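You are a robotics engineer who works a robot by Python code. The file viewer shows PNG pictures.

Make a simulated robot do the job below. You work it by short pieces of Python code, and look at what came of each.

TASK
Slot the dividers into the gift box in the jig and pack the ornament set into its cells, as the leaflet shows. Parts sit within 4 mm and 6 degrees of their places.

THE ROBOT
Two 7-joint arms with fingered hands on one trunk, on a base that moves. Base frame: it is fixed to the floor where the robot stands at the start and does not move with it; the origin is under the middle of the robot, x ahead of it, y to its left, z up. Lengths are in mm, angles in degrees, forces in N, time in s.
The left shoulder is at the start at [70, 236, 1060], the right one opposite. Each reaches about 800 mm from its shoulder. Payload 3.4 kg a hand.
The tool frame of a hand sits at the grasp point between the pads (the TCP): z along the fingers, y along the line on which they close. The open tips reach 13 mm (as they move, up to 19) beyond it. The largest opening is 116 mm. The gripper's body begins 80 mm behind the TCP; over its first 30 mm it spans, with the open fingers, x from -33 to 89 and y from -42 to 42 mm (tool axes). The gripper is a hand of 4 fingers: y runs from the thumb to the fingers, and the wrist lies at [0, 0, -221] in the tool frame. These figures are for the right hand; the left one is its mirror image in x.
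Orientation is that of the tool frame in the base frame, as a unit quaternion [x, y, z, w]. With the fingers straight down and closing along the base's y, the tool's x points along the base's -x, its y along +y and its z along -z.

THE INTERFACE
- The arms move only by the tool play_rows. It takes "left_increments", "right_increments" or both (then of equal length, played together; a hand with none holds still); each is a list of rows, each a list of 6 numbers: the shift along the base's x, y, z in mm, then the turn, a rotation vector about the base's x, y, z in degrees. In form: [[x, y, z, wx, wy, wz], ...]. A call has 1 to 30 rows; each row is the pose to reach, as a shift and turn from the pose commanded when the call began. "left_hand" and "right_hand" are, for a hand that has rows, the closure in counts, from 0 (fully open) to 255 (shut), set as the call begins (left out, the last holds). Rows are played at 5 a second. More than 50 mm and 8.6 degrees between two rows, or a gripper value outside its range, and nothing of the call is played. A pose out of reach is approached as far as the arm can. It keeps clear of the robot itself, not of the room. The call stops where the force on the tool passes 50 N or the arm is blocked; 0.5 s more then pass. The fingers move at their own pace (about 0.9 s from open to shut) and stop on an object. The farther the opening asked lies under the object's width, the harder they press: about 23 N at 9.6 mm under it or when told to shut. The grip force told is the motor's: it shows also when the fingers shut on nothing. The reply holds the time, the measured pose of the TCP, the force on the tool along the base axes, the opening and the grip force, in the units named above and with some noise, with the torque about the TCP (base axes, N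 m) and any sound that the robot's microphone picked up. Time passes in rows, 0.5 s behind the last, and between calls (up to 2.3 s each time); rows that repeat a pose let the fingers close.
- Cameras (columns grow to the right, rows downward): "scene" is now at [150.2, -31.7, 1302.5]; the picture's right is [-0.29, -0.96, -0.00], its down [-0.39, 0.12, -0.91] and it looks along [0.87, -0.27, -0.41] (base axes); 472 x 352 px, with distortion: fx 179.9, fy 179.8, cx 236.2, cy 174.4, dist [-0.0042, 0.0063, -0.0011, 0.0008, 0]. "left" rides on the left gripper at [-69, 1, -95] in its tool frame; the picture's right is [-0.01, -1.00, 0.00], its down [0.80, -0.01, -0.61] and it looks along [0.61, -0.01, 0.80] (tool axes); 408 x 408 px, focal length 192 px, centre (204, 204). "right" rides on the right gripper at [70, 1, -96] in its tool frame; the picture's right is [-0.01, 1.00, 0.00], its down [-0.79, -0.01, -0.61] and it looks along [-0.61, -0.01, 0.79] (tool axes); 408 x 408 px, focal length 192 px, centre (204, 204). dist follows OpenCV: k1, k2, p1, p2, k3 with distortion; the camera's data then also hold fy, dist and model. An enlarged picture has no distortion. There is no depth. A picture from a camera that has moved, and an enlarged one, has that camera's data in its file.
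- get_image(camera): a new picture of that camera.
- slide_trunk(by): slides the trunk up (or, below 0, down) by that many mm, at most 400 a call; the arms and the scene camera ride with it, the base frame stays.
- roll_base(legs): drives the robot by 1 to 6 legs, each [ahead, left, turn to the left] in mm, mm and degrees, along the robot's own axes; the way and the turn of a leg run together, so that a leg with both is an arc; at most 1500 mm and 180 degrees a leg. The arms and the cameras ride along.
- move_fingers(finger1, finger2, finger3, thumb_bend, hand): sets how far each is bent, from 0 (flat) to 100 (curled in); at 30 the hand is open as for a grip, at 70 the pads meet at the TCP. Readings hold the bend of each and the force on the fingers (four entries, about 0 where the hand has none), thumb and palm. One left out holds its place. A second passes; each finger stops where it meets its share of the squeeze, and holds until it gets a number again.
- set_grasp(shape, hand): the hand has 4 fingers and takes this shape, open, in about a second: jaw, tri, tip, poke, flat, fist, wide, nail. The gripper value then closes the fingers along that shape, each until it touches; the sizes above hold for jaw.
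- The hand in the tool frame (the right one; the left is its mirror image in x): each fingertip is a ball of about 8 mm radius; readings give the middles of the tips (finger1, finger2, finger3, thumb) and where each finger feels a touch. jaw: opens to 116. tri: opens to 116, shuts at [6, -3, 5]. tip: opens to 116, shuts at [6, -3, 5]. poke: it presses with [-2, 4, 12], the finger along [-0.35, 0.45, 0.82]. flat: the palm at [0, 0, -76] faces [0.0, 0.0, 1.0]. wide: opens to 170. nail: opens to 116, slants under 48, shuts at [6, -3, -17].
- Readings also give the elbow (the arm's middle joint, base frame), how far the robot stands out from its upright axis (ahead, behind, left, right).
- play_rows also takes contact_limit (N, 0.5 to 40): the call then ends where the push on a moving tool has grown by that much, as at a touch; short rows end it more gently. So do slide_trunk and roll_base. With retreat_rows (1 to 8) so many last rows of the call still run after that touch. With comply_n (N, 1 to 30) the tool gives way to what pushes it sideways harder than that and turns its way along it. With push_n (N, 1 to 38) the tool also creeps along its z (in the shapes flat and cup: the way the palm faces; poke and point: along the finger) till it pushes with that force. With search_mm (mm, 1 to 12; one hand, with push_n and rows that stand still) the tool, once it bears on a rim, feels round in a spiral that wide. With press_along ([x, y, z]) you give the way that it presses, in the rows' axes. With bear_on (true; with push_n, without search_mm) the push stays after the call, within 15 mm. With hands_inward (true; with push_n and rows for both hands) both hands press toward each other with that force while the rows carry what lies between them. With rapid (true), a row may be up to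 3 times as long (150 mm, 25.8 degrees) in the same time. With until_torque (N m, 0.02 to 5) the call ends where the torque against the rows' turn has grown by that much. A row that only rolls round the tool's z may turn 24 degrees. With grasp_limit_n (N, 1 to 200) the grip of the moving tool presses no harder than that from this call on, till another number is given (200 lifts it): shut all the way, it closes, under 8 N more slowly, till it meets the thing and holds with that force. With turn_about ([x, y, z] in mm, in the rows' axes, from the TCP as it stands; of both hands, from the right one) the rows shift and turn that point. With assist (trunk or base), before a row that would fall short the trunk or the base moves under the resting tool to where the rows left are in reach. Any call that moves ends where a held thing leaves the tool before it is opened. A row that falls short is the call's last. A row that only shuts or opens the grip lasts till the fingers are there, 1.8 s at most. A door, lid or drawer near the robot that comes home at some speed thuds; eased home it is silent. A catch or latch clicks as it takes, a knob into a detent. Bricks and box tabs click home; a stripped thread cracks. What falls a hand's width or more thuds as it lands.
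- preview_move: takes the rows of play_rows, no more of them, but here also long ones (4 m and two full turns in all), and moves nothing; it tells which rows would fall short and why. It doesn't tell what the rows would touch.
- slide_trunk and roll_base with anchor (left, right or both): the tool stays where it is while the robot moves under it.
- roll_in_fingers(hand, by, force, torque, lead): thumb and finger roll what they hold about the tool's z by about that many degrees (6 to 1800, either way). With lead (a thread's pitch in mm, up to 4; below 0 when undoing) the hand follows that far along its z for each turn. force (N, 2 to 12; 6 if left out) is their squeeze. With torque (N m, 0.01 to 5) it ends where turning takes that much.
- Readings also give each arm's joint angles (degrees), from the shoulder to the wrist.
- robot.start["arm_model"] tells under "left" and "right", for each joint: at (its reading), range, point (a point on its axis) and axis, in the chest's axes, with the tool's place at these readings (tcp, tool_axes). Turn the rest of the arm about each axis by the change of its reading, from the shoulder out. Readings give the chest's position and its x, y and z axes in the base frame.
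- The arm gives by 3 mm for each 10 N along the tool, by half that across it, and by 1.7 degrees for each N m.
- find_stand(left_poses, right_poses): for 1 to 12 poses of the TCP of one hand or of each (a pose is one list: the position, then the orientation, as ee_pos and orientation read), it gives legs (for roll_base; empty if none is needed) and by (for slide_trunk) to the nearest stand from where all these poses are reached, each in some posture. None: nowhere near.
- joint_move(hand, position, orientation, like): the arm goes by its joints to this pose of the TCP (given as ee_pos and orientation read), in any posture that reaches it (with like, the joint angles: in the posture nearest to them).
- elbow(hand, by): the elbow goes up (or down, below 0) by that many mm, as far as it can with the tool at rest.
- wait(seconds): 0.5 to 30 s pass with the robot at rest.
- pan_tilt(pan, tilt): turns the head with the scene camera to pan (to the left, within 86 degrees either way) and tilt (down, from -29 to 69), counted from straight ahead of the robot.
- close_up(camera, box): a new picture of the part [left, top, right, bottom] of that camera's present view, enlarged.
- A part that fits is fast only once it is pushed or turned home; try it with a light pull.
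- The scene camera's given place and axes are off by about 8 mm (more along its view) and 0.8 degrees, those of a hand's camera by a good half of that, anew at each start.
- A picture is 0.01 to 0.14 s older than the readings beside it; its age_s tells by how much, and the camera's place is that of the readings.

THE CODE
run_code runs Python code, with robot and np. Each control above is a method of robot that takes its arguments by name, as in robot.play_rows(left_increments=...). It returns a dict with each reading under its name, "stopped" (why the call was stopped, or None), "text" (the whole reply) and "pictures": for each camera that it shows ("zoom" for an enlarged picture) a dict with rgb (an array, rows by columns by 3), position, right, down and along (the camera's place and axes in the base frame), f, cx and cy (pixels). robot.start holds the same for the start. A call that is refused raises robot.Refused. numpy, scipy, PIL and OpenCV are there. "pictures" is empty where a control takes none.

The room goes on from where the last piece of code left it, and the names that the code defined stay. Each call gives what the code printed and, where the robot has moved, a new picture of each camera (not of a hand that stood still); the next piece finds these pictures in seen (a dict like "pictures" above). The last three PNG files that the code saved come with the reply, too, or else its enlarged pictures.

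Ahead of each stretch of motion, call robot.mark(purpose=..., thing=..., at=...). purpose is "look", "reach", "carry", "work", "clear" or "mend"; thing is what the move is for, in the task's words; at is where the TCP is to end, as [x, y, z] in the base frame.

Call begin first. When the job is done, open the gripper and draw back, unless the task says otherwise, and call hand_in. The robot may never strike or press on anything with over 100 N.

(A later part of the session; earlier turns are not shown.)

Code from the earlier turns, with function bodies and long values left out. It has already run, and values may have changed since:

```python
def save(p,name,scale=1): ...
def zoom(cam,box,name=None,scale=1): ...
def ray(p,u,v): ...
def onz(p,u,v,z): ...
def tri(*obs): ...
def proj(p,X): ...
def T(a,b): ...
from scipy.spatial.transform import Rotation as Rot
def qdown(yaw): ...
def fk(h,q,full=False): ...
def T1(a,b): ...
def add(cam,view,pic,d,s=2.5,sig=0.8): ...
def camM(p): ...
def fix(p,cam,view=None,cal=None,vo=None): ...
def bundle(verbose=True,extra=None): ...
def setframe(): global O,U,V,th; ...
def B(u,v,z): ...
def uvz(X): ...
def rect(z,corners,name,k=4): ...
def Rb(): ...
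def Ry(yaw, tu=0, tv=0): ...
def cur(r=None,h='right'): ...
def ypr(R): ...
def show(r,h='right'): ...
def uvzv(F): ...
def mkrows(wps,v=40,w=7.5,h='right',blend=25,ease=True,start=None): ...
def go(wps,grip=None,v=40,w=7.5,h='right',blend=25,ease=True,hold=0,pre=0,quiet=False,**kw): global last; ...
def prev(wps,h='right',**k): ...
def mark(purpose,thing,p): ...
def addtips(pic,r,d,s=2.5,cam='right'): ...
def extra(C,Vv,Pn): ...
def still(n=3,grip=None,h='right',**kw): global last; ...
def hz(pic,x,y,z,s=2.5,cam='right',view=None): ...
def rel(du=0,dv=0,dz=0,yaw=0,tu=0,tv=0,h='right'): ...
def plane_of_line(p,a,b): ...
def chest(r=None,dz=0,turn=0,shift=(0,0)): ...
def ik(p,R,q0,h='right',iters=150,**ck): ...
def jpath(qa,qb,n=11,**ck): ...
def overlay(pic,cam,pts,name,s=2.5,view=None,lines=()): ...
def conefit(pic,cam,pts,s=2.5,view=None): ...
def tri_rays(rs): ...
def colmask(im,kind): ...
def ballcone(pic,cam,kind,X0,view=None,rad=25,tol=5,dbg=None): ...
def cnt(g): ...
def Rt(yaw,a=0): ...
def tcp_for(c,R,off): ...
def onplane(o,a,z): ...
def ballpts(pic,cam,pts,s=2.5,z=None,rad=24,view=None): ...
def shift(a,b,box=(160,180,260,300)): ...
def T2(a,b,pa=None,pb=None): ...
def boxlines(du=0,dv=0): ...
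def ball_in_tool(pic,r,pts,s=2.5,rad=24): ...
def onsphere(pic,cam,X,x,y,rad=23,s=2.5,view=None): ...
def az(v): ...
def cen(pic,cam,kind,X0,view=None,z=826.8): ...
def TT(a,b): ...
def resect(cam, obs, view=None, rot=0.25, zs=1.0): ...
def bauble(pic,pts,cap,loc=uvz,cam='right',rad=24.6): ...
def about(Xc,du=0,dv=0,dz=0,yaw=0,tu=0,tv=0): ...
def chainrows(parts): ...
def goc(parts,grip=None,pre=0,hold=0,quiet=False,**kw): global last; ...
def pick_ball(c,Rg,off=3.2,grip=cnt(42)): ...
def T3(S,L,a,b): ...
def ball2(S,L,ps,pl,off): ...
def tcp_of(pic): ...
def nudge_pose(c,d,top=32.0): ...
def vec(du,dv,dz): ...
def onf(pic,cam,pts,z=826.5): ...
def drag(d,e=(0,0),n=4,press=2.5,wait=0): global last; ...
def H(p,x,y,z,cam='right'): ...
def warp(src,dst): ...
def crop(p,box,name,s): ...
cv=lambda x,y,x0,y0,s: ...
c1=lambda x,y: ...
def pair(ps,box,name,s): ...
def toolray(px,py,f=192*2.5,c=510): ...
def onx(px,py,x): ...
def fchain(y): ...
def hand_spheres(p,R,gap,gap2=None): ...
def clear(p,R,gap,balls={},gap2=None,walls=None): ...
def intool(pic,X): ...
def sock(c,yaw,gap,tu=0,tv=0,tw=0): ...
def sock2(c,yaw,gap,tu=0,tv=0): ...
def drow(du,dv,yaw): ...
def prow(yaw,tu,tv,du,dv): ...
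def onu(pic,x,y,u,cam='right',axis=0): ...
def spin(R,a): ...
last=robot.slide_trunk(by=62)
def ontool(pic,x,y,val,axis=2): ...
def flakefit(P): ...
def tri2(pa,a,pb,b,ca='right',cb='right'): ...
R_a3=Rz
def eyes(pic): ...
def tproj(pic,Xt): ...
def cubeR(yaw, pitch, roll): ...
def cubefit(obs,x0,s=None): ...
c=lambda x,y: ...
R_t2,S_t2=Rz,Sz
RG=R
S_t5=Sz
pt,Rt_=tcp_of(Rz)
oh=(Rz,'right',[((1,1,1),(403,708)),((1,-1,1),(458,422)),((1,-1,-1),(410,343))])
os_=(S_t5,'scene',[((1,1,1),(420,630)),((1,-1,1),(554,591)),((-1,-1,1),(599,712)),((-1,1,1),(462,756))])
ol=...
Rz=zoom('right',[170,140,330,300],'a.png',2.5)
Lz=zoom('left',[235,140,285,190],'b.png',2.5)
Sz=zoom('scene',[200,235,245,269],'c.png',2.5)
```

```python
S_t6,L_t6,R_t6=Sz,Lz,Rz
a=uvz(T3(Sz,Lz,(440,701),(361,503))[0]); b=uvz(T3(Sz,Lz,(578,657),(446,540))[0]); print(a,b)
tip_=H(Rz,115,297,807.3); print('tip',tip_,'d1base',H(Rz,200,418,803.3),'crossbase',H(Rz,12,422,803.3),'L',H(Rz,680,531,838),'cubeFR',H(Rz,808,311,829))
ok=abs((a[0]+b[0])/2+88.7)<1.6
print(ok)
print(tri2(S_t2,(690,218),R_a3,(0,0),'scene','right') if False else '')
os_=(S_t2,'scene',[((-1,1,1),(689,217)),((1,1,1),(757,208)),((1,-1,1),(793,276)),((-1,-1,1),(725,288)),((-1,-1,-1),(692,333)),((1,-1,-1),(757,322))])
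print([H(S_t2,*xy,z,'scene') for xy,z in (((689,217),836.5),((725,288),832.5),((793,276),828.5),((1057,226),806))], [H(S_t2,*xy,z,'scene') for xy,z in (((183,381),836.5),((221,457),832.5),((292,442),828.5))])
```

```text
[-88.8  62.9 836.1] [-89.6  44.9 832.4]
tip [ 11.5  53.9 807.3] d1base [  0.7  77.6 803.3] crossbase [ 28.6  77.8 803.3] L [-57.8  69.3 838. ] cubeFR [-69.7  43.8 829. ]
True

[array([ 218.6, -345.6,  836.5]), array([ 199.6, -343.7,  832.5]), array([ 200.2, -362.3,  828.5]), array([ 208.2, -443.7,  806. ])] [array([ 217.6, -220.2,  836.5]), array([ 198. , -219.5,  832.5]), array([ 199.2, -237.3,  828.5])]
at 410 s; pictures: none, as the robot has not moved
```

```python
p0=uvz(cur()[0])
pT2=np.array([209.7,-370.5,824.3]); upG=-uvzv(RG.apply([0,0,100]))/100
wps=[((p0[0]+30,p0[1]-50,908),Ry(90,0,-1)),((190,-350,905),RG),(tuple(pT2+upG*42),RG)]
prev([((p0[0]-2,p0[1],886),None)]+wps+[(tuple(pT2),RG)],v=40,blend=18)
mark('clear','first tree',(p0[0]-2,p0[1],886))
go([((p0[0]-2,p0[1],p0[2]+2),None),((p0[0]-2,p0[1],886),None)],v=14,blend=2,quiet=True)
mark('reach','second tree',pT2)
go(wps,grip=cnt(41),v=40,blend=18)
Rz=zoom('right',[84,44,324,284],'a.png',2.5)
Sz=zoom('scene',[190,220,250,265],'c.png',2.5)
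pt,Rt_=tcp_of(Rz); print(uvz(pt),ypr(Rt_))
```

```text
every row is in reach
right fingertips at the last pose, as now bent (base frame): [[977.0, -632.0, 808.0], [986.0, -595.0, 808.0], [1113.0, -623.0, 831.0], [1104.0, -659.0, 831.0]]
t 414.7 uvz [ 202.6 -368.6  865.8] yaw,tu,tv [88.8 -0.3 -9.8] F [-0.4  0.3  0.6] M [ -4. -31.  10.] gap 40.7 grip 0.0 stop: None
   tips [[19.4, 29.3, 4.6], [-19.0, 28.8, 4.1], [-19.2, -27.6, 4.4], [18.3, -27.3, 5.1]] ff [0.0, 0.0, 0.1, 0.1, 0.1, 0.0] q [63.0, 79.0, -96.0, 49.0, -70.0, 53.0, -10.0] elb [-105.9 -292.7 1215. ]
    ["right joints allow a turn about the tool's z of: [180.0, -160.0]"]
[ 204.1 -368.3  866.2] [88.9 -0.3 -9.9]
at 415 s; pictures: scene, right, a.png, c.png
```

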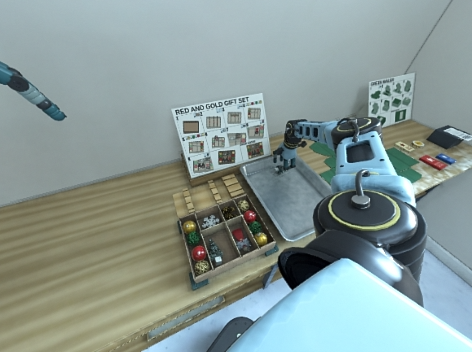

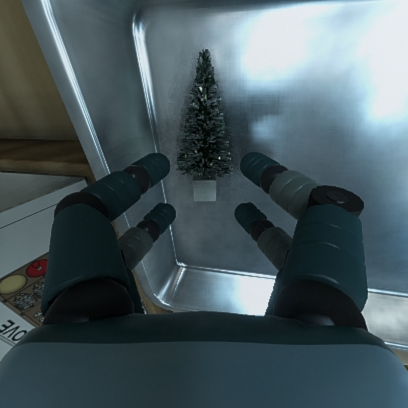

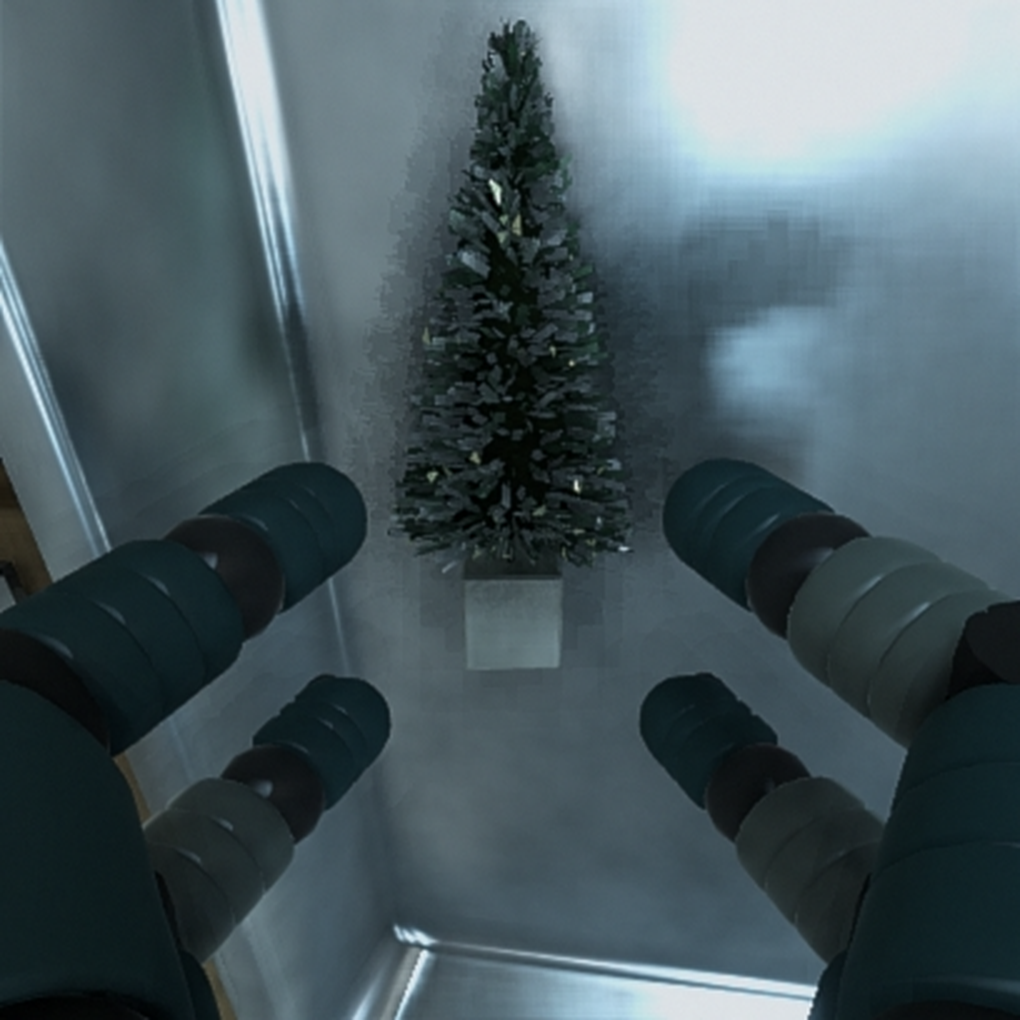

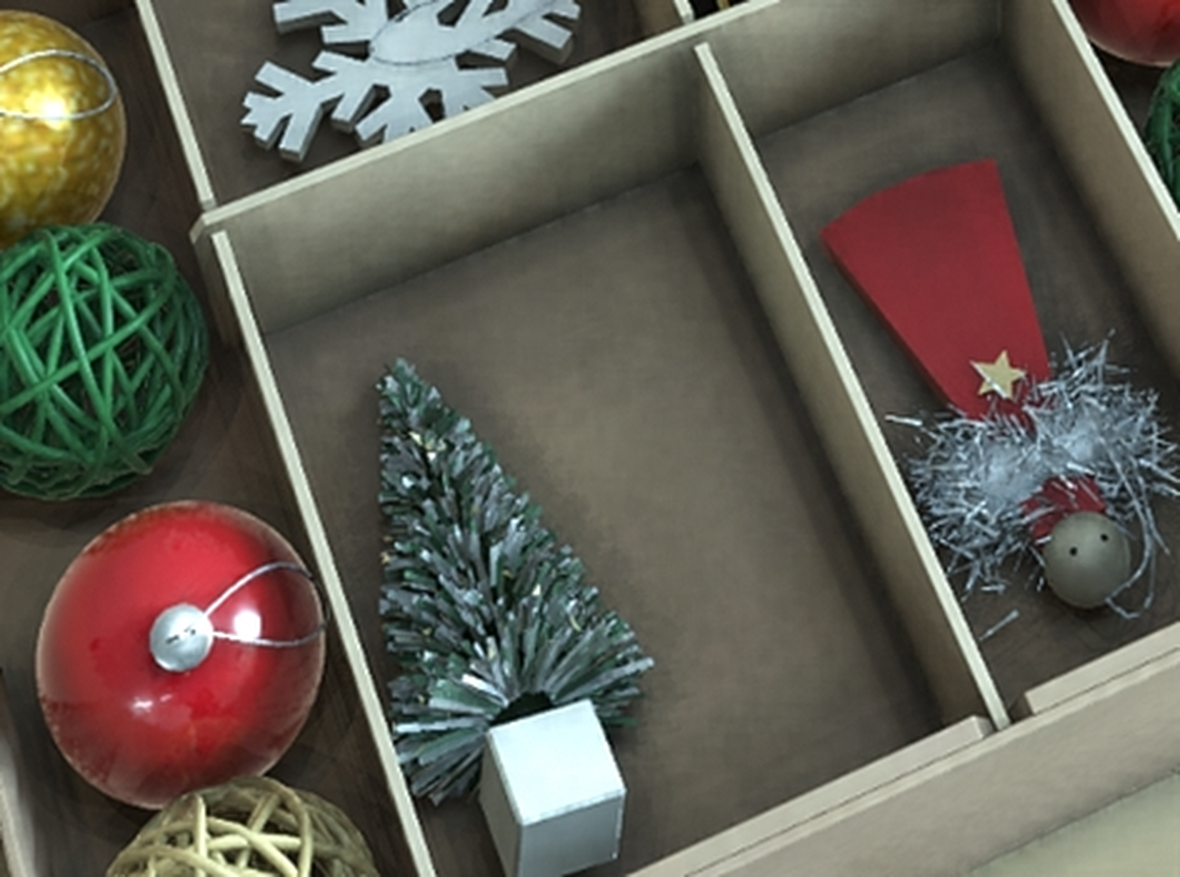

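```python
R_u1=Rz; S_t7=Sz
p,R=cur(); R2=R
go([(tuple(uvz(p+R.apply([1.0,0,14]))),R2),(tuple(uvz(p+R.apply([1.0,0,41.8]))),R2)],v=9,blend=4,contact_limit=1.6)
if last['stopped'] is None:
    still(5,grip=255,grasp_limit_n=2.5)
    Rz=zoom('right',[84,34,324,274],'a.png',2.5)
```

```text
t 417.1 uvz [ 209.5 -371.1  824. ] yaw,tu,tv [88.8 -0.3 -9.8] F [-0.2  1.  -0.9] M [-22.   6.   0.] gap 40.7 grip 0.0 stop: None
   tips [[19.4, 29.3, 4.6], [-19.0, 28.8, 4.1], [-19.2, -27.6, 4.4], [18.3, -27.3, 5.1]] ff [0.0, 0.1, 0.0, 0.0, 0.0, 0.0] q [56.0, 69.0, -94.0, 33.0, -61.0, 52.0, -18.0] elb [ -82.7 -258.3 1185. ]
    ["right joints allow a turn about the tool's z of: [190.0, -150.0]"]
t 419.7 uvz [ 209.2 -369.1  824.1] yaw,tu,tv [88.7 -0.3 -9.8] F [ 0.4 -0.5 -0.5] M [  0.   0. -10.] gap 23.7 grip 2.8 stop: None
   tips [[19.9, 22.5, 3.9], [-18.5, 15.6, 3.8], [-18.8, -16.4, 4.4], [18.1, -20.1, 3.5]] ff [1.5, 2.4, 2.2, 0.1, 1.4, 0.0] q [56.0, 69.0, -94.0, 33.0, -61.0, 51.0, -18.0] elb [ -83.5 -262.5 1183.3]
    ["right joints allow a turn about the tool's z of: [190.0, -150.0]", 'right_mean force: [0.1, 0.08, 0.01]', 'right_touch: [[16.3, 17.1, 6.1], [-18.1, 9.4, 4.1], [-18.3, -9.1, 4.7], [16.6, -13.4, 5.1]]']
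at 420 s; pictures: scene, right, a.png
```

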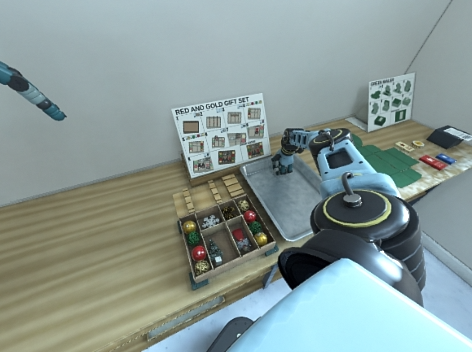

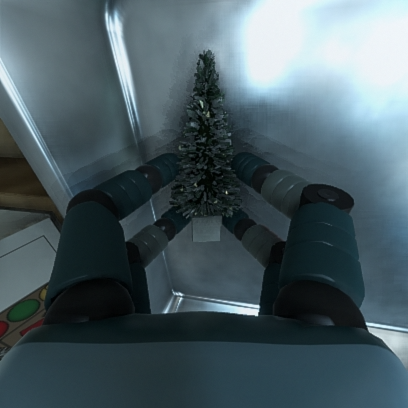

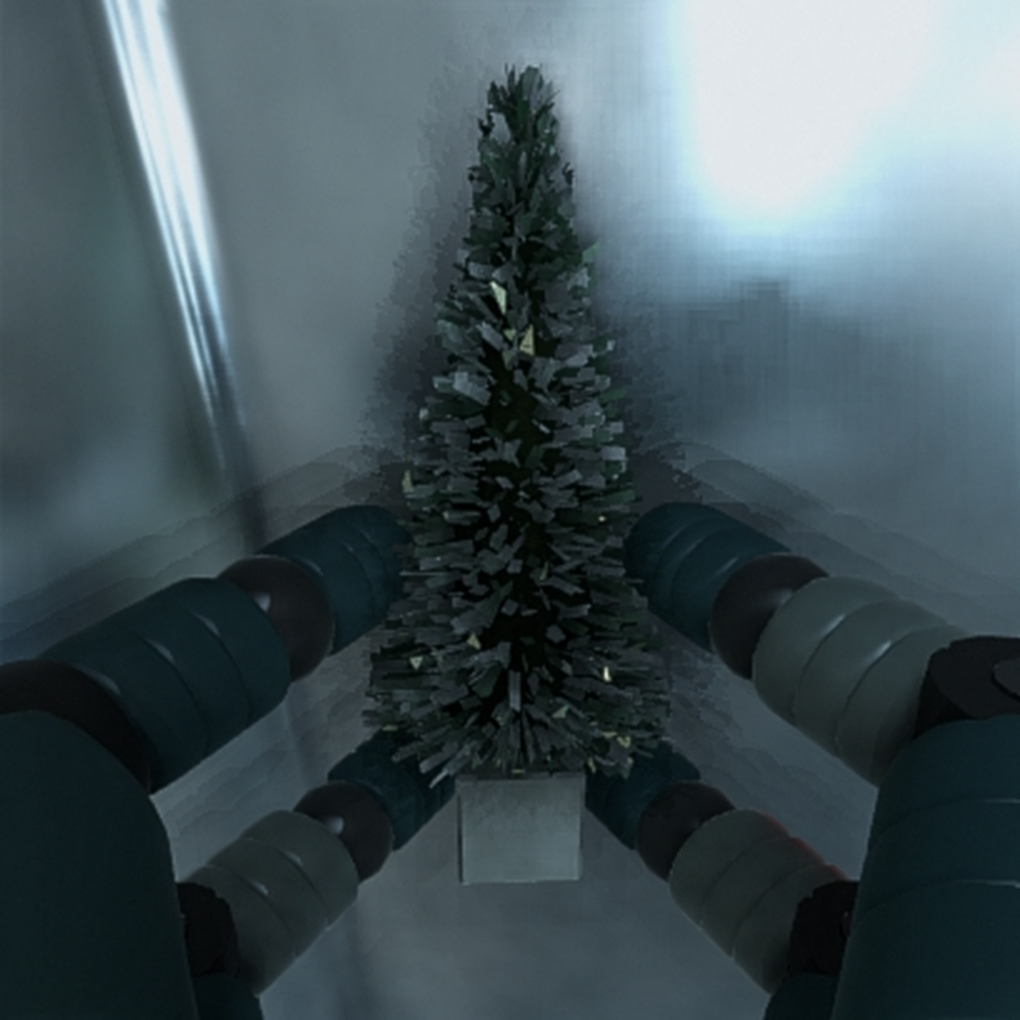

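```python
p,R=cur(); p0=uvz(p); RG2=R
RP2=Rb()*Rot.from_euler('z',89.9,degrees=True)*Rb().inv()*R; print(ypr(RP2))
mark('carry','second tree',(-55.7,10.1,874))
wps=[((p0[0]-1,p0[1],850),None),((p0[0]-4,p0[1]+2,880),None),((p0[0]-20,p0[1]+28,908),Rb()*Rot.from_euler('z',7,degrees=True)*Rb().inv()*RG2),((-36,-6,905),Rb()*Rot.from_euler('z',-6,degrees=True)*Rb().inv()*RP2),((-55.7,10.1,896),RP2),((-55.7,10.1,884),RP2)]
print(len(mkrows(wps,v=27,blend=16))); r=robot.preview_move(right_increments=mkrows(wps+[((-55.7,10.1,873),RP2)],v=27,blend=16)); print(r['text'])
assert r['text'].startswith('every row')
go(wps,v=27,blend=16,hold=1)
Rz=zoom('right',[84,34,324,274],'a.png',2.5)
Rh=robot.get_image(camera='right')['pictures']['right']; save(Rh,'b.png',2.5)
Sz=zoom('scene',[190,220,250,265],'c.png',2.5)
pt,Rt_=tcp_of(Rz); print(uvz(pt),ypr(Rt_))
```

```text
[178.6   9.8  -0.3]
22
every row is in reach
right fingertips at the last pose, as now bent (base frame): [[868.0, -232.0, 866.0], [832.0, -217.0, 867.0], [839.0, -186.0, 872.0], [876.0, -190.0, 873.0]]
t 425.2 uvz [-56.1   8.8 885.1] yaw,tu,tv [178.4   9.8   0.1] F [ 0.5  0.7 -0.6] M [-4. 20. 10.] gap 23.6 grip 3.1 stop: None
   tips [[19.9, 22.5, 3.9], [-18.5, 15.6, 3.8], [-18.8, -16.4, 4.4], [18.1, -20.1, 3.5]] ff [1.2, 2.2, 2.2, 0.0, 1.3, 0.1] q [57.0, 83.0, -91.0, 136.0, -117.0, 61.0, -6.0] elb [-117.7 -304.3 1217.9]
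    ["right joints allow a turn about the tool's z of: [180.0, -160.0]", 'right_touch: [[17.1, 16.2, 5.8], [-18.5, 10.1, 4.1], [-18.2, -8.7, 5.5], [16.9, -13.8, 5.6]]']
[-55.7   8.3 884.7] [178.6   9.8   0.2]
at 425 s; pictures: scene, right, a.png, b.png, c.png
```

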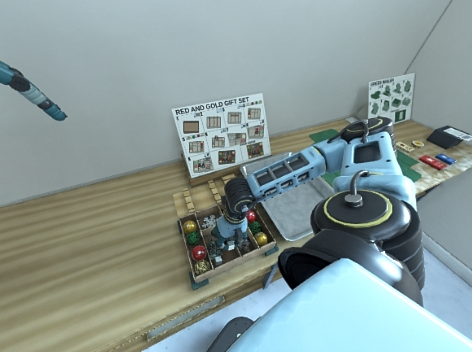

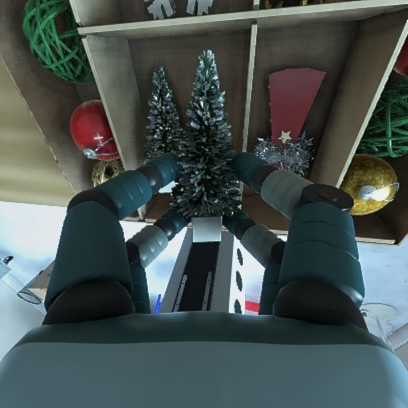

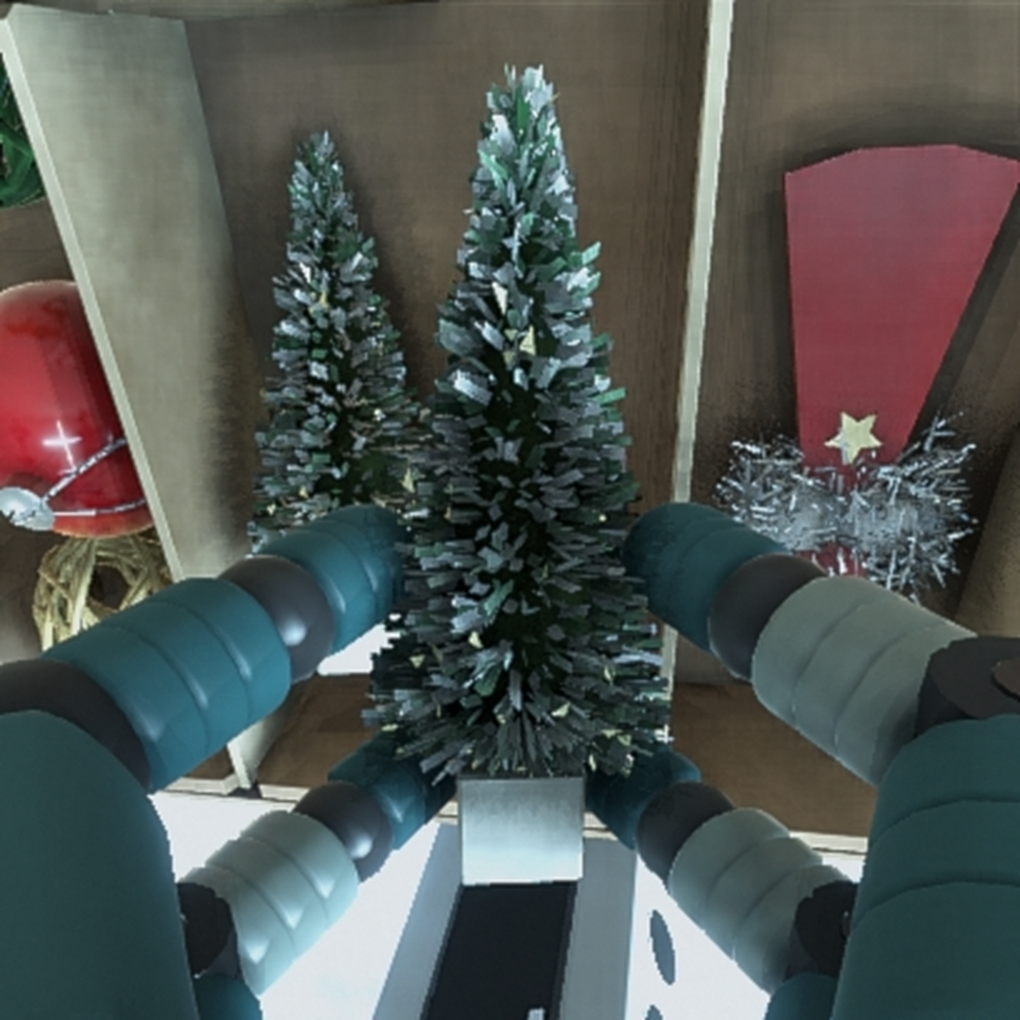

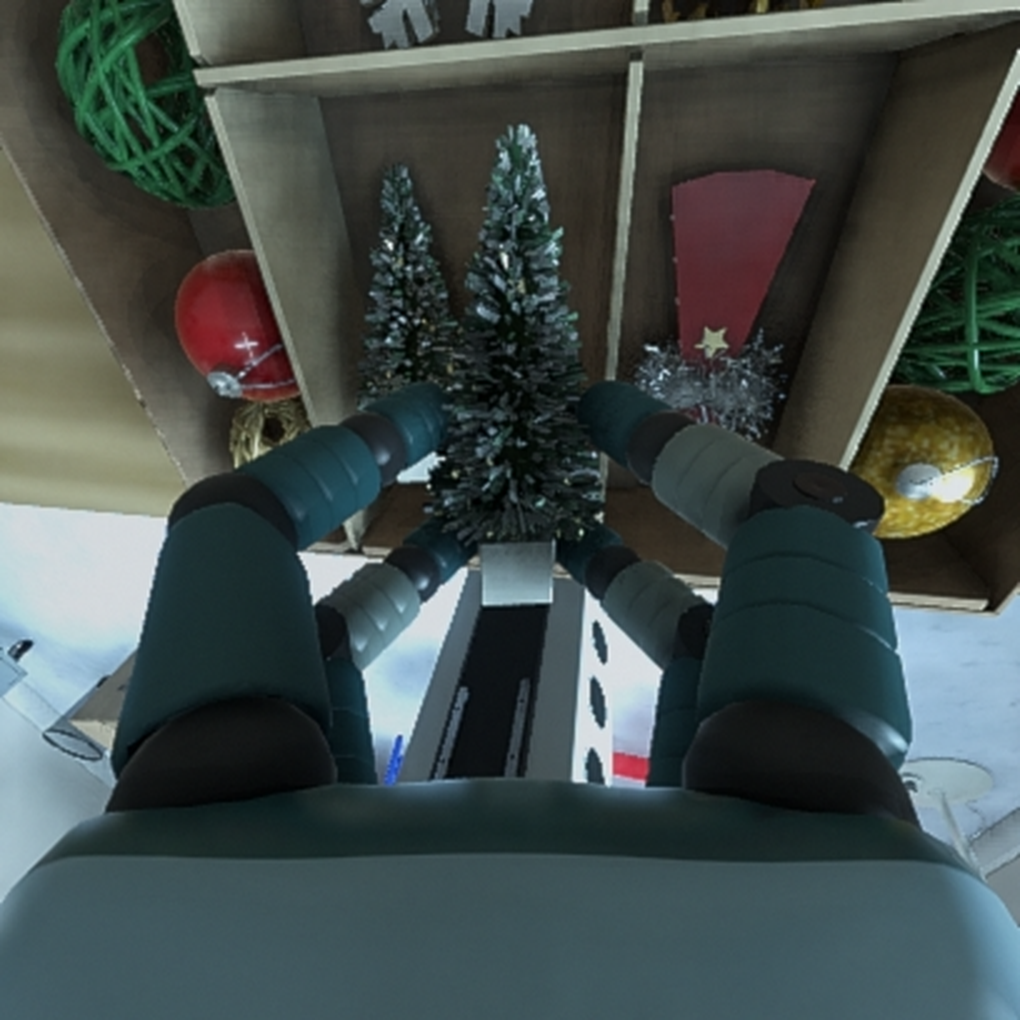

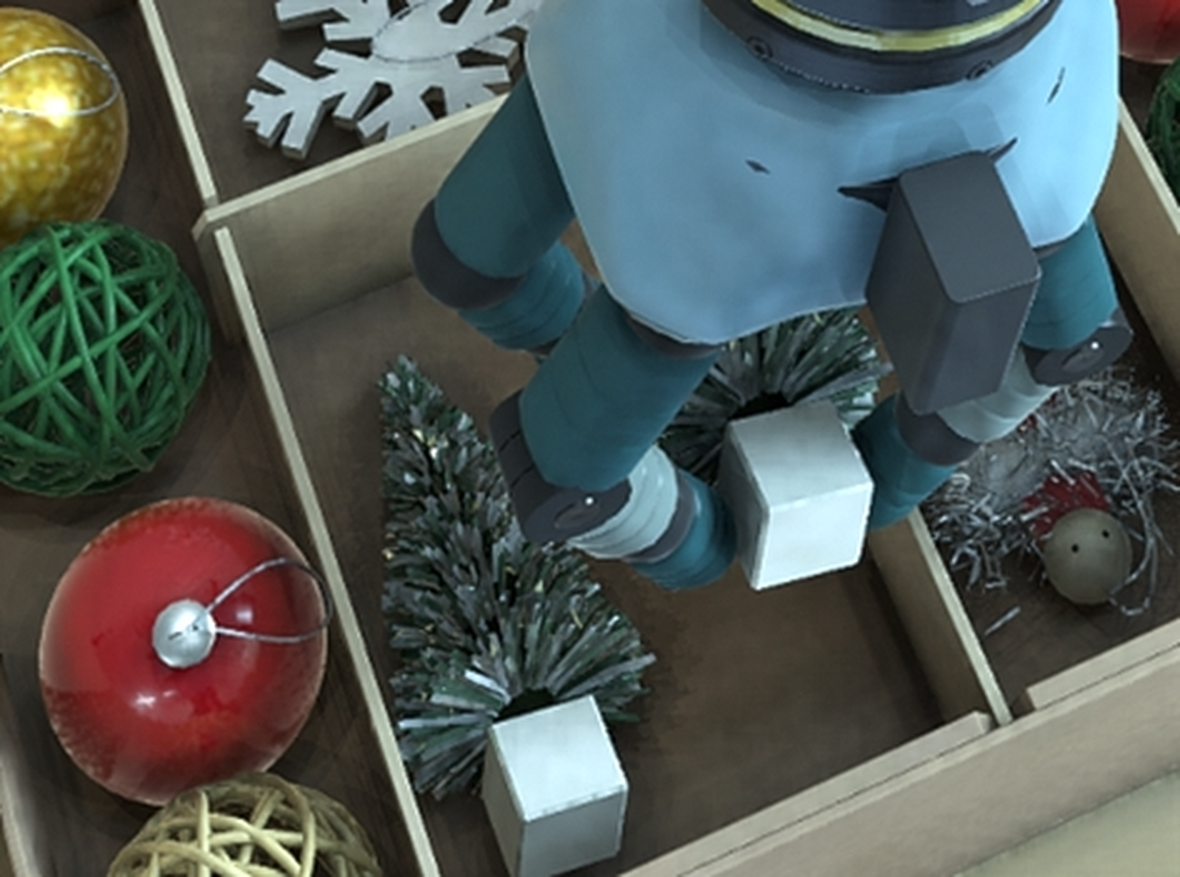

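```python
R_u3=Rz
print('tip',ontool(Rz,524,66,20)[1],'L',ontool(Rz,362,716,2)[1],'R',ontool(Rz,673,715,2)[1],'cube end',ontool(Rz,522,882,-12)[1])
for nm,(x,y,z) in dict(d2a=(711,0,853.8),d2b=(674,500,853.8),d1base=(185,22,803.3),d1top=(25,30,853.8),d1b=(182,580,853.8),frontbase=(700,684,803.3),front=(850,836,854.2),tip1=(318,131,807.3),star=(853,436,813.8),cornerL=(786,174,809.5)).items(): print(nm,H(Rz,x,y,z))
print(H(Rh,470,87,803.3))
```

```text
tip [ 18.4   8.1 864.1] L [-58.4  31.5 886.6] R [-59.8 -15.2 878.6] cube end [-80.7   5.7 896.5]
d2a [ 23.7 -12.  853.8]
d2b [-35.9 -12.9 853.8]
d1base [ 28.3  78.4 803.3]
d1top [ 24.9  75.6 853.8]
d1b [-54.9  77.6 853.8]
frontbase [-105.   -24.3  803.3]
front [-104.7  -53.5  854.2]
tip1 [ 12.1  55.1 807.3]
star [-38.2 -46.1 813.8]
cornerL [  3.8 -27.3 809.5]
[ 28.6  31.6 803.3]
at 425 s; pictures: none, as the robot has not moved
```

```python
go([rel(du=1.0,dv=1.6,dz=-5,yaw=0.8),rel(du=1.0,dv=1.6,dz=-10.8,yaw=0.8)],v=4,blend=3,hold=1,contact_limit=1.5)
Rz=zoom('right',[84,34,324,274],'a.png',2.5)
pt,Rt_=tcp_of(Rz); print(uvz(pt),ypr(Rt_))
```

```text
t 426.8 uvz [-53.3  10.9 872.9] yaw,tu,tv [178.8   9.7  -0.1] F [-0.3  0.  -0.6] M [ -8. -12.  20.] gap 23.6 grip 2.3 stop: None
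   tips [[19.9, 22.5, 3.9], [-18.5, 15.6, 3.8], [-18.8, -16.4, 4.4], [18.1, -20.1, 3.5]] ff [1.4, 2.1, 2.2, 0.0, 1.4, 0.0] q [61.0, 81.0, -97.0, 134.0, -119.0, 59.0, -6.0] elb [-114.6 -298.2 1218.1]
    ["right joints allow a turn about the tool's z of: [180.0, -160.0]", 'right_touch: [[18.1, 17.5, 5.6], [-17.5, 10.0, 4.4], [-18.6, -9.4, 5.8], [16.9, -13.7, 5.0]]']
[-54.2  12.3 875.5] [179.2   9.7  -0.1]
at 427 s; pictures: scene, right, a.png
```

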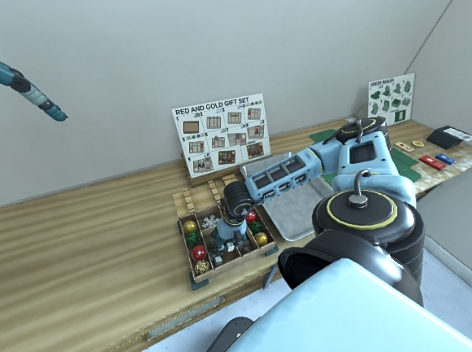

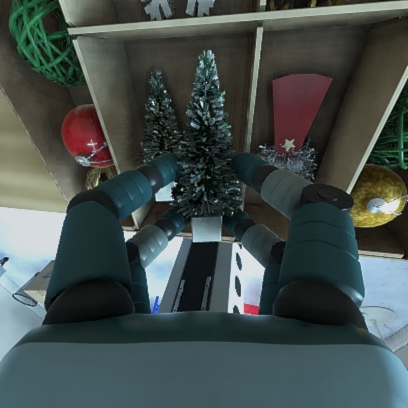

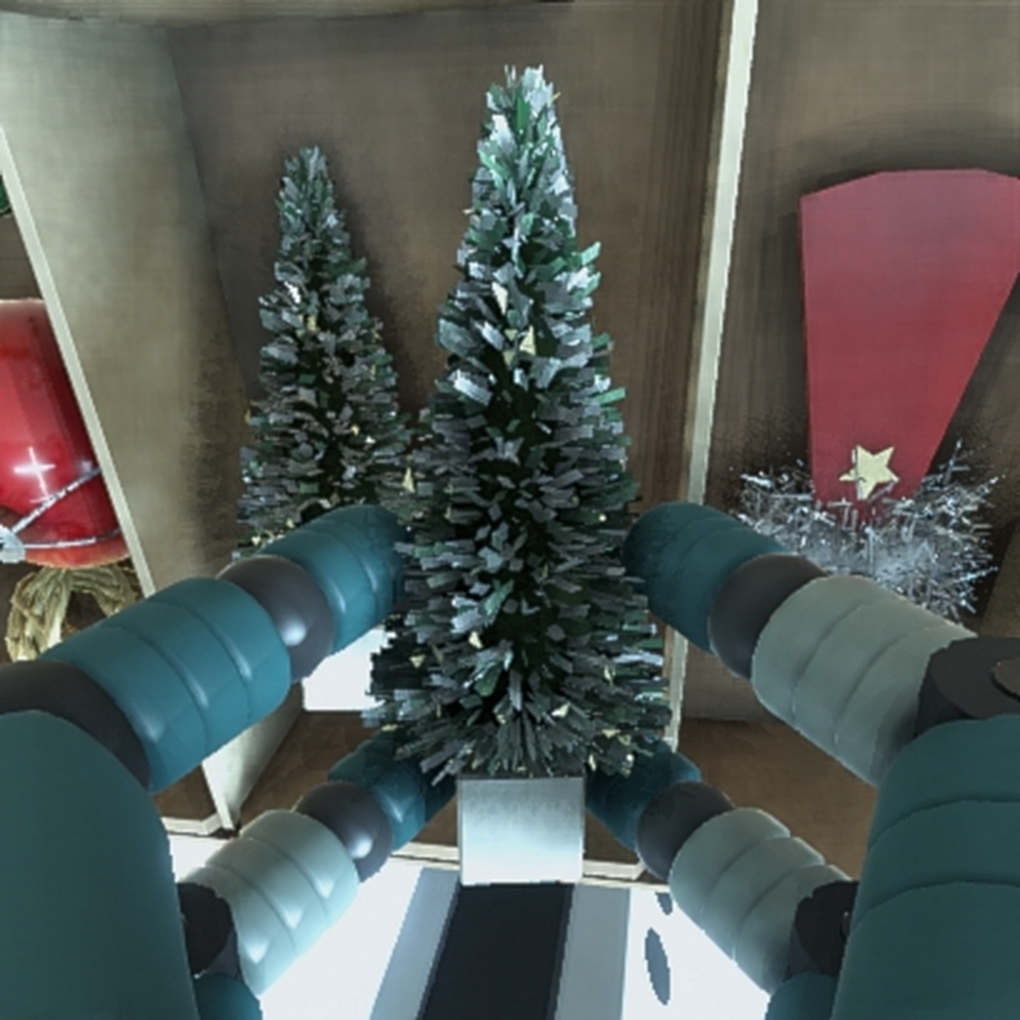

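```python
L_=ontool(Rz,362,716,2)[1]; R_=ontool(Rz,673,715,2)[1]; print('tip',ontool(Rz,524,66,20)[1],L_,R_)
w={}
for nm,(x,y,z) in dict(d2a=(734,0,853.8),d2b=(688,500,853.8),d2c=(670,680,853.8),tip1=(310,146,807.3),frontbase=(715,718,803.3)).items(): w[nm]=H(Rz,x,y,z); print(nm,w[nm])
off=(L_[1]+R_[1])/2-w['d2c'][1]; print(off)
if 22<off<24.3:
    mark('clear','second tree',(-54,11,895))
    still(3,grip=cnt(35))
    Rz=zoom('right',[64,4,304,244],'a.png',2.5)
    Sz=zoom('scene',[190,220,250,265],'c.png',2.5)
```

```text
tip [ 20.   12.7 855.4] [-57.2  35.4 877.4] [-58.1 -11.2 869.4]
d2a [ 24.8  -9.7 853.8]
d2b [-30.3 -10.6 853.8]
d2c [-62.1 -10.9 853.8]
tip1 [ 11.8  58.1 807.3]
frontbase [-106.1  -24.9  803.3]
23.0
t 428.1 uvz [-53.4  10.9 872.9] yaw,tu,tv [178.8   9.7  -0.1] F [0.2 0.  0. ] M [-36. -27. -10.] gap 35.1 grip 0.1 stop: None
   tips [[18.5, 25.8, 3.8], [-18.6, 26.4, 4.9], [-19.8, -25.3, 5.4], [17.7, -25.3, 5.6]] ff [0.0, 0.0, 0.1, 0.1, 0.0, 0.0] q [61.0, 81.0, -97.0, 134.0, -119.0, 59.0, -6.0] elb [-114.6 -298.2 1218.1]
    ["right joints allow a turn about the tool's z of: [180.0, -160.0]", 'right_mean force: [-0.19, 0.12, 0.07]']
at 428 s; pictures: scene, right, a.png, c.png
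```

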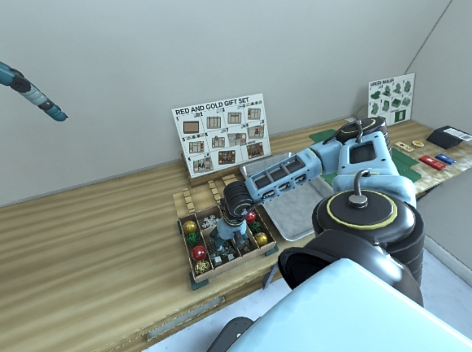

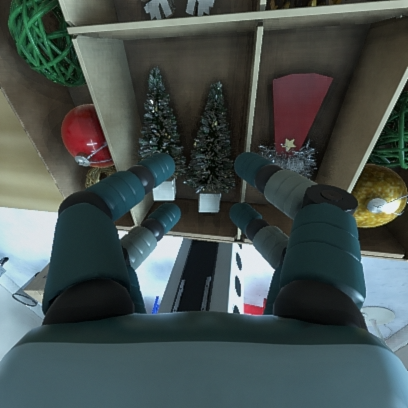

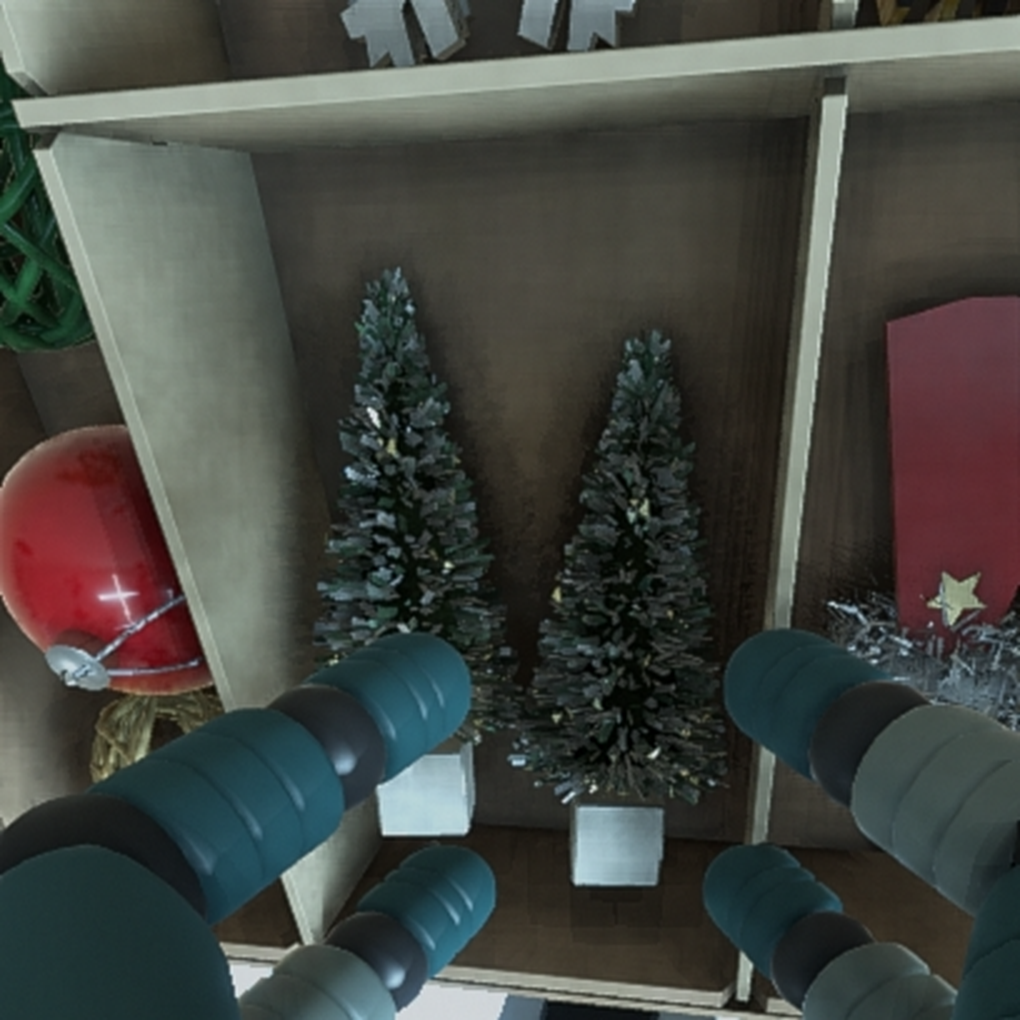

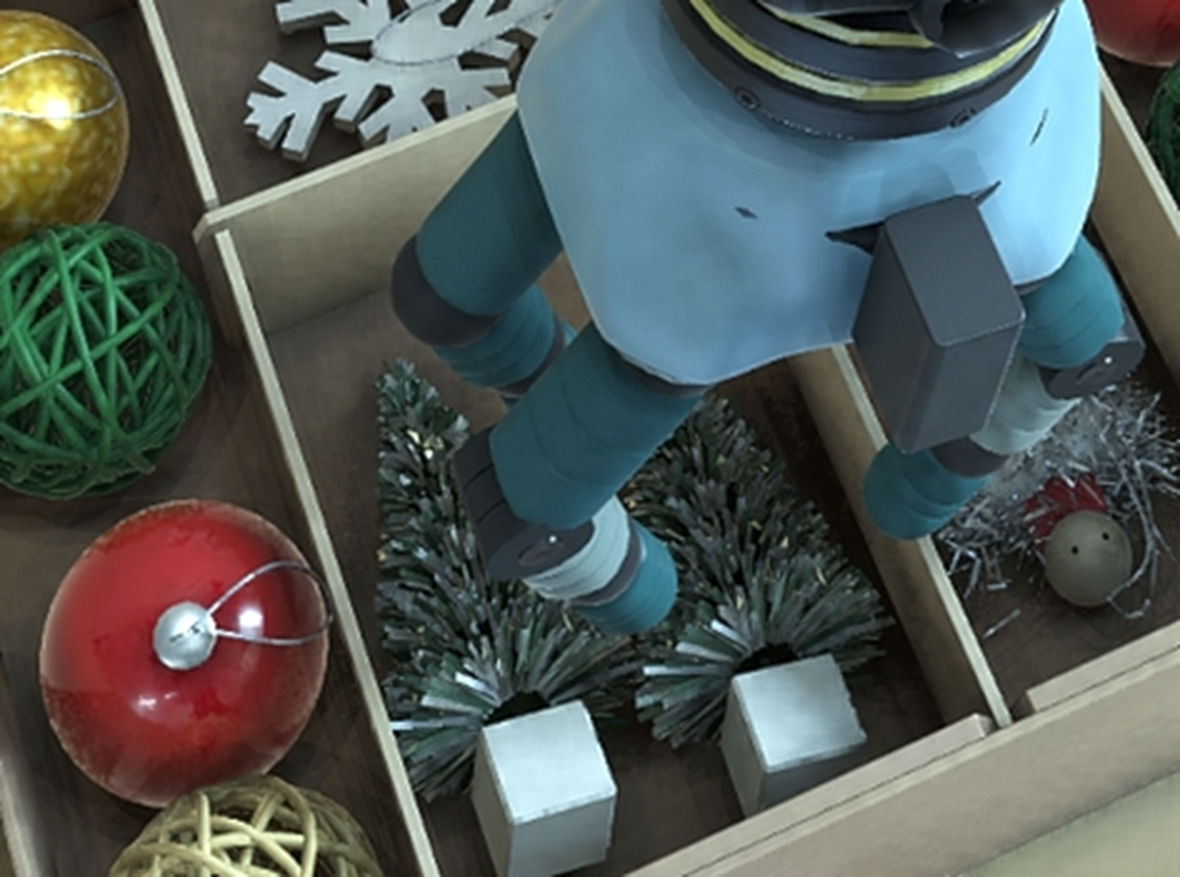

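```python
R_u4,S_u4=Rz,Sz
print('t2 tip',H(Rz,648,331,807.3),'L',H(Rz,509,760,828),'R',H(Rz,728,770,820),'cube end',H(Rz,573,885,837.5),H(Rz,657,886,833.5),'front',H(Rz,576,805,833.5),H(Rz,663,808,829.5))
print('t1 tip',H(Rz,391,268,807.3),'cube end',H(Rz,383,835,837.5),H(Rz,466,835,833.5))
for nm,(x,y,z) in dict(d1base=(248,153,803.3),d1base2=(380,840,803.3),d2top=(822,95,853.8),d2b=(755,800,853.8),frontbase=(700,840,803.3),crossbase=(530,137,803.3)).items(): print(nm,H(Rz,x,y,z))
print('scene t1',[H(Sz,*xy,z,'scene') for xy,z in (((511,824),836),((617,794),832.4),((483,729),832.2),((583,701),828.2),((397,360),807.3))])
print('scene t2',[H(Sz,*xy,z,'scene') for xy,z in (((767,772),836),((866,740),832.4),((730,679),832.2),((831,655),828.2))])
print('before t1',[H(S_t7,*xy,z,'scene') for xy,z in (((523,827),836),((626,793),832.4),((488,730),832.2),((591,700),828.2),((398,358),807.3))])
print('walls',H(Sz,425,830,853.8,'scene'),H(Sz,955,590,853.8,'scene'),H(Sz,800,793,854.2,'scene'))
```

```text
t2 tip [  2.7  14.1 807.3] L [-72.1  40.1 828. ] R [-75.7  -5.7 820. ] cube end [-96.9  25.4 837.5] [-98.3   7.5 833.5] front [-78.5  24.8 833.5] [-80.3   7.  829.5]
t1 tip [ 12.4  58.8 807.3] cube end [-87.6  67.4 837.5] [-88.7  49.9 833.5]
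d1base [ 28.6  82.8 803.3]
d1base2 [-116.    87.3  803.3]
d2top [ 27.3  -9.5 853.8]
d2b [-60.7 -10.7 853.8]
frontbase [-107.    -0.2  803.3]
crossbase [ 28.8  33.8 803.3]
scene t1 [array([-88.3,  65.1, 836. ]), array([-89.6,  47. , 832.4]), array([-70.5,  64.4, 832.2]), array([-71.4,  46.9, 828.2]), array([  9.9,  57. , 807.3])]
scene t2 [array([-97.4,  22.7, 836. ]), array([-98.1,   4.9, 832.4]), array([-79.4,  22.5, 832.2]), array([-81.2,   4.4, 828.2])]
before t1 [array([-89.4,  62.9, 836. ]), array([-89.9,  45. , 832.4]), array([-70.9,  63.1, 832.2]), array([-71.7,  45. , 828.2]), array([ 10.1,  56.2, 807.3])]
walls [-89.7  78.8 853.8] [-88.5 -15.7 853.8] [-108.6   20.9  854.2]
at 428 s; pictures: none, as the robot has not moved
```

```python
RL=Ry(180,12,0)
off1=np.array([19,66,4.8])
for nm,c_ in (('start',(-89.3,38,820)),('end',(-89.3,29,820))):
    p=tcp_for(c_,RL,off1); print(nm,np.round(p,1),clear(p,RL,116,balls=dict(straw=((-81.6,112.6,828),25),red=((-30,111,828),25))),ik(p,RL,last['right_joint angles'])[:3])
    print([np.round(np.array(p)+uvzv(RL.apply([x,y,4.8])),1).tolist() for x in (19,-19) for y in (66,-66)])
off2=np.array([-19,66,4.8])
RL2=Ry(180,14,0)
for nm,c_ in (('start',(-84,10.3,841)),('end',(-70,10.3,841))):
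    p=tcp_for(c_,RL2,off2); print(nm,np.round(p,1),clear(p,RL2,116,balls=dict(straw=((-81.6,112.6,828),25),red=((-30,111,828),25),cap=((-33,110,856),6))))
z=zoom('scene',[180,255,230,293],'a.png',2.5)
```

```text
start [-108.3  101.6  838.4] {'frontwall': 4.7, 'frontliner': 4.8} (array([  53.8,   59.6,  -97.7,  130.6, -133.5,   62.6,   13.7]), np.float64(3.534779042261599e-13), np.float64(13.355091350815485))
[[-89.3, 38.0, 820.0], [-89.3, 167.1, 847.4], [-127.3, 38.0, 820.0], [-127.3, 167.1, 847.4]]
end [-108.3   92.6  838.4] {'frontwall': 4.7, 'frontliner': 4.8} (array([  53. ,   61.7,  -97.4,  131.6, -133.8,   62. ,   12.7]), np.float64(2.377999584152415e-13), np.float64(12.417929171390966))
[[-89.3, 29.0, 820.0], [-89.3, 158.1, 847.4], [-127.3, 29.0, 820.0], [-127.3, 158.1, 847.4]]
start [-65.   73.2 861.6] {}
end [-51.   73.2 861.6] {}
at 428 s; pictures: a.png
```

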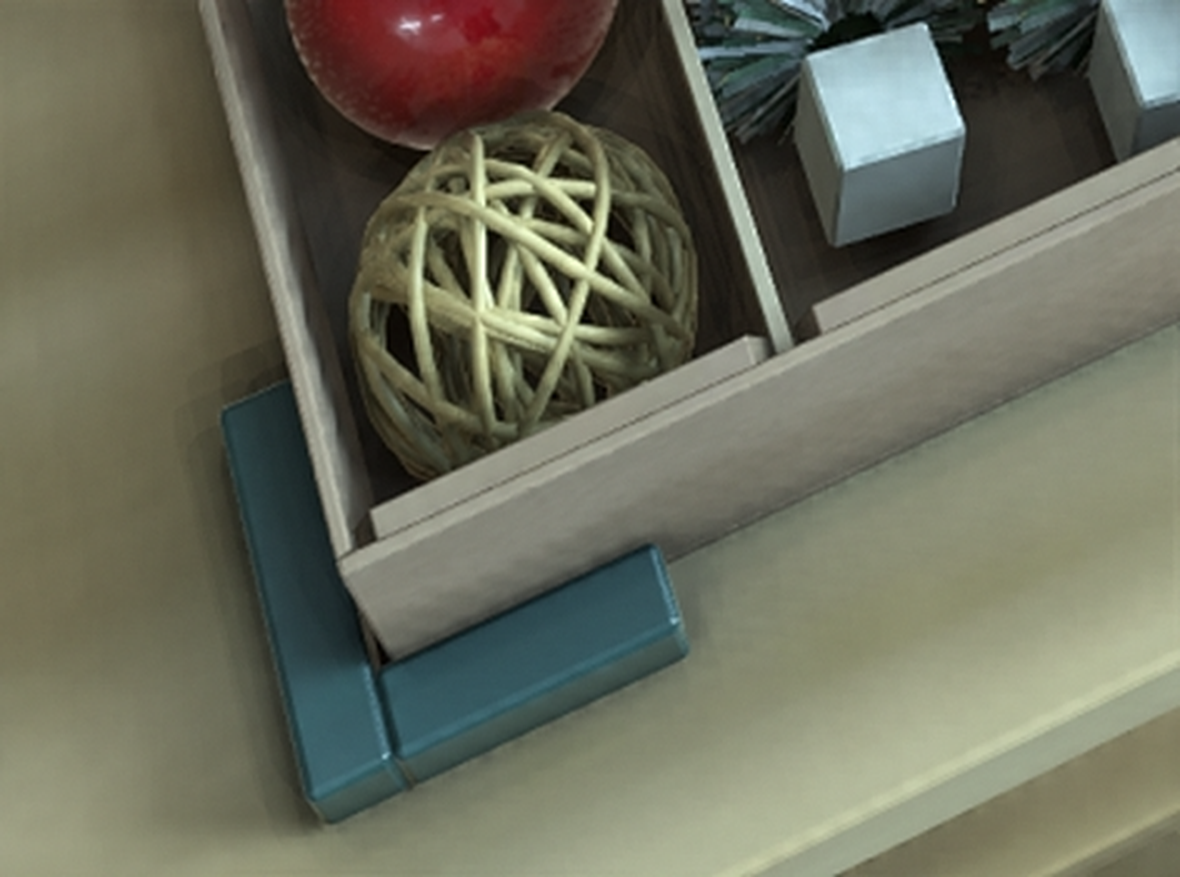

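```python
show(last)
S0=zoom('scene',[200,235,245,269],'s0.png',2.5)
L0=zoom('left',[235,140,285,190],'l0.png',2.5)
r=robot.get_image(camera='right'); P0=r['pictures']['right']; save(P0,'r0.png',2.5)
```

```text
t 428.1 uvz [-53.4  10.9 872.9] yaw,tu,tv [178.8   9.7  -0.1] F [0.2 0.  0. ] M [-36. -27. -10.] gap 35.1 grip 0.1 stop: None
   tips [[18.5, 25.8, 3.8], [-18.6, 26.4, 4.9], [-19.8, -25.3, 5.4], [17.7, -25.3, 5.6]] ff [0.0, 0.0, 0.1, 0.1, 0.0, 0.0] q [61.0, 81.0, -97.0, 134.0, -119.0, 59.0, -6.0] elb [-114.6 -298.2 1218.1]
    ["right joints allow a turn about the tool's z of: [180.0, -160.0]", 'right_mean force: [-0.19, 0.12, 0.07]']
at 428 s; pictures: s0.png, l0.png, r0.png
```

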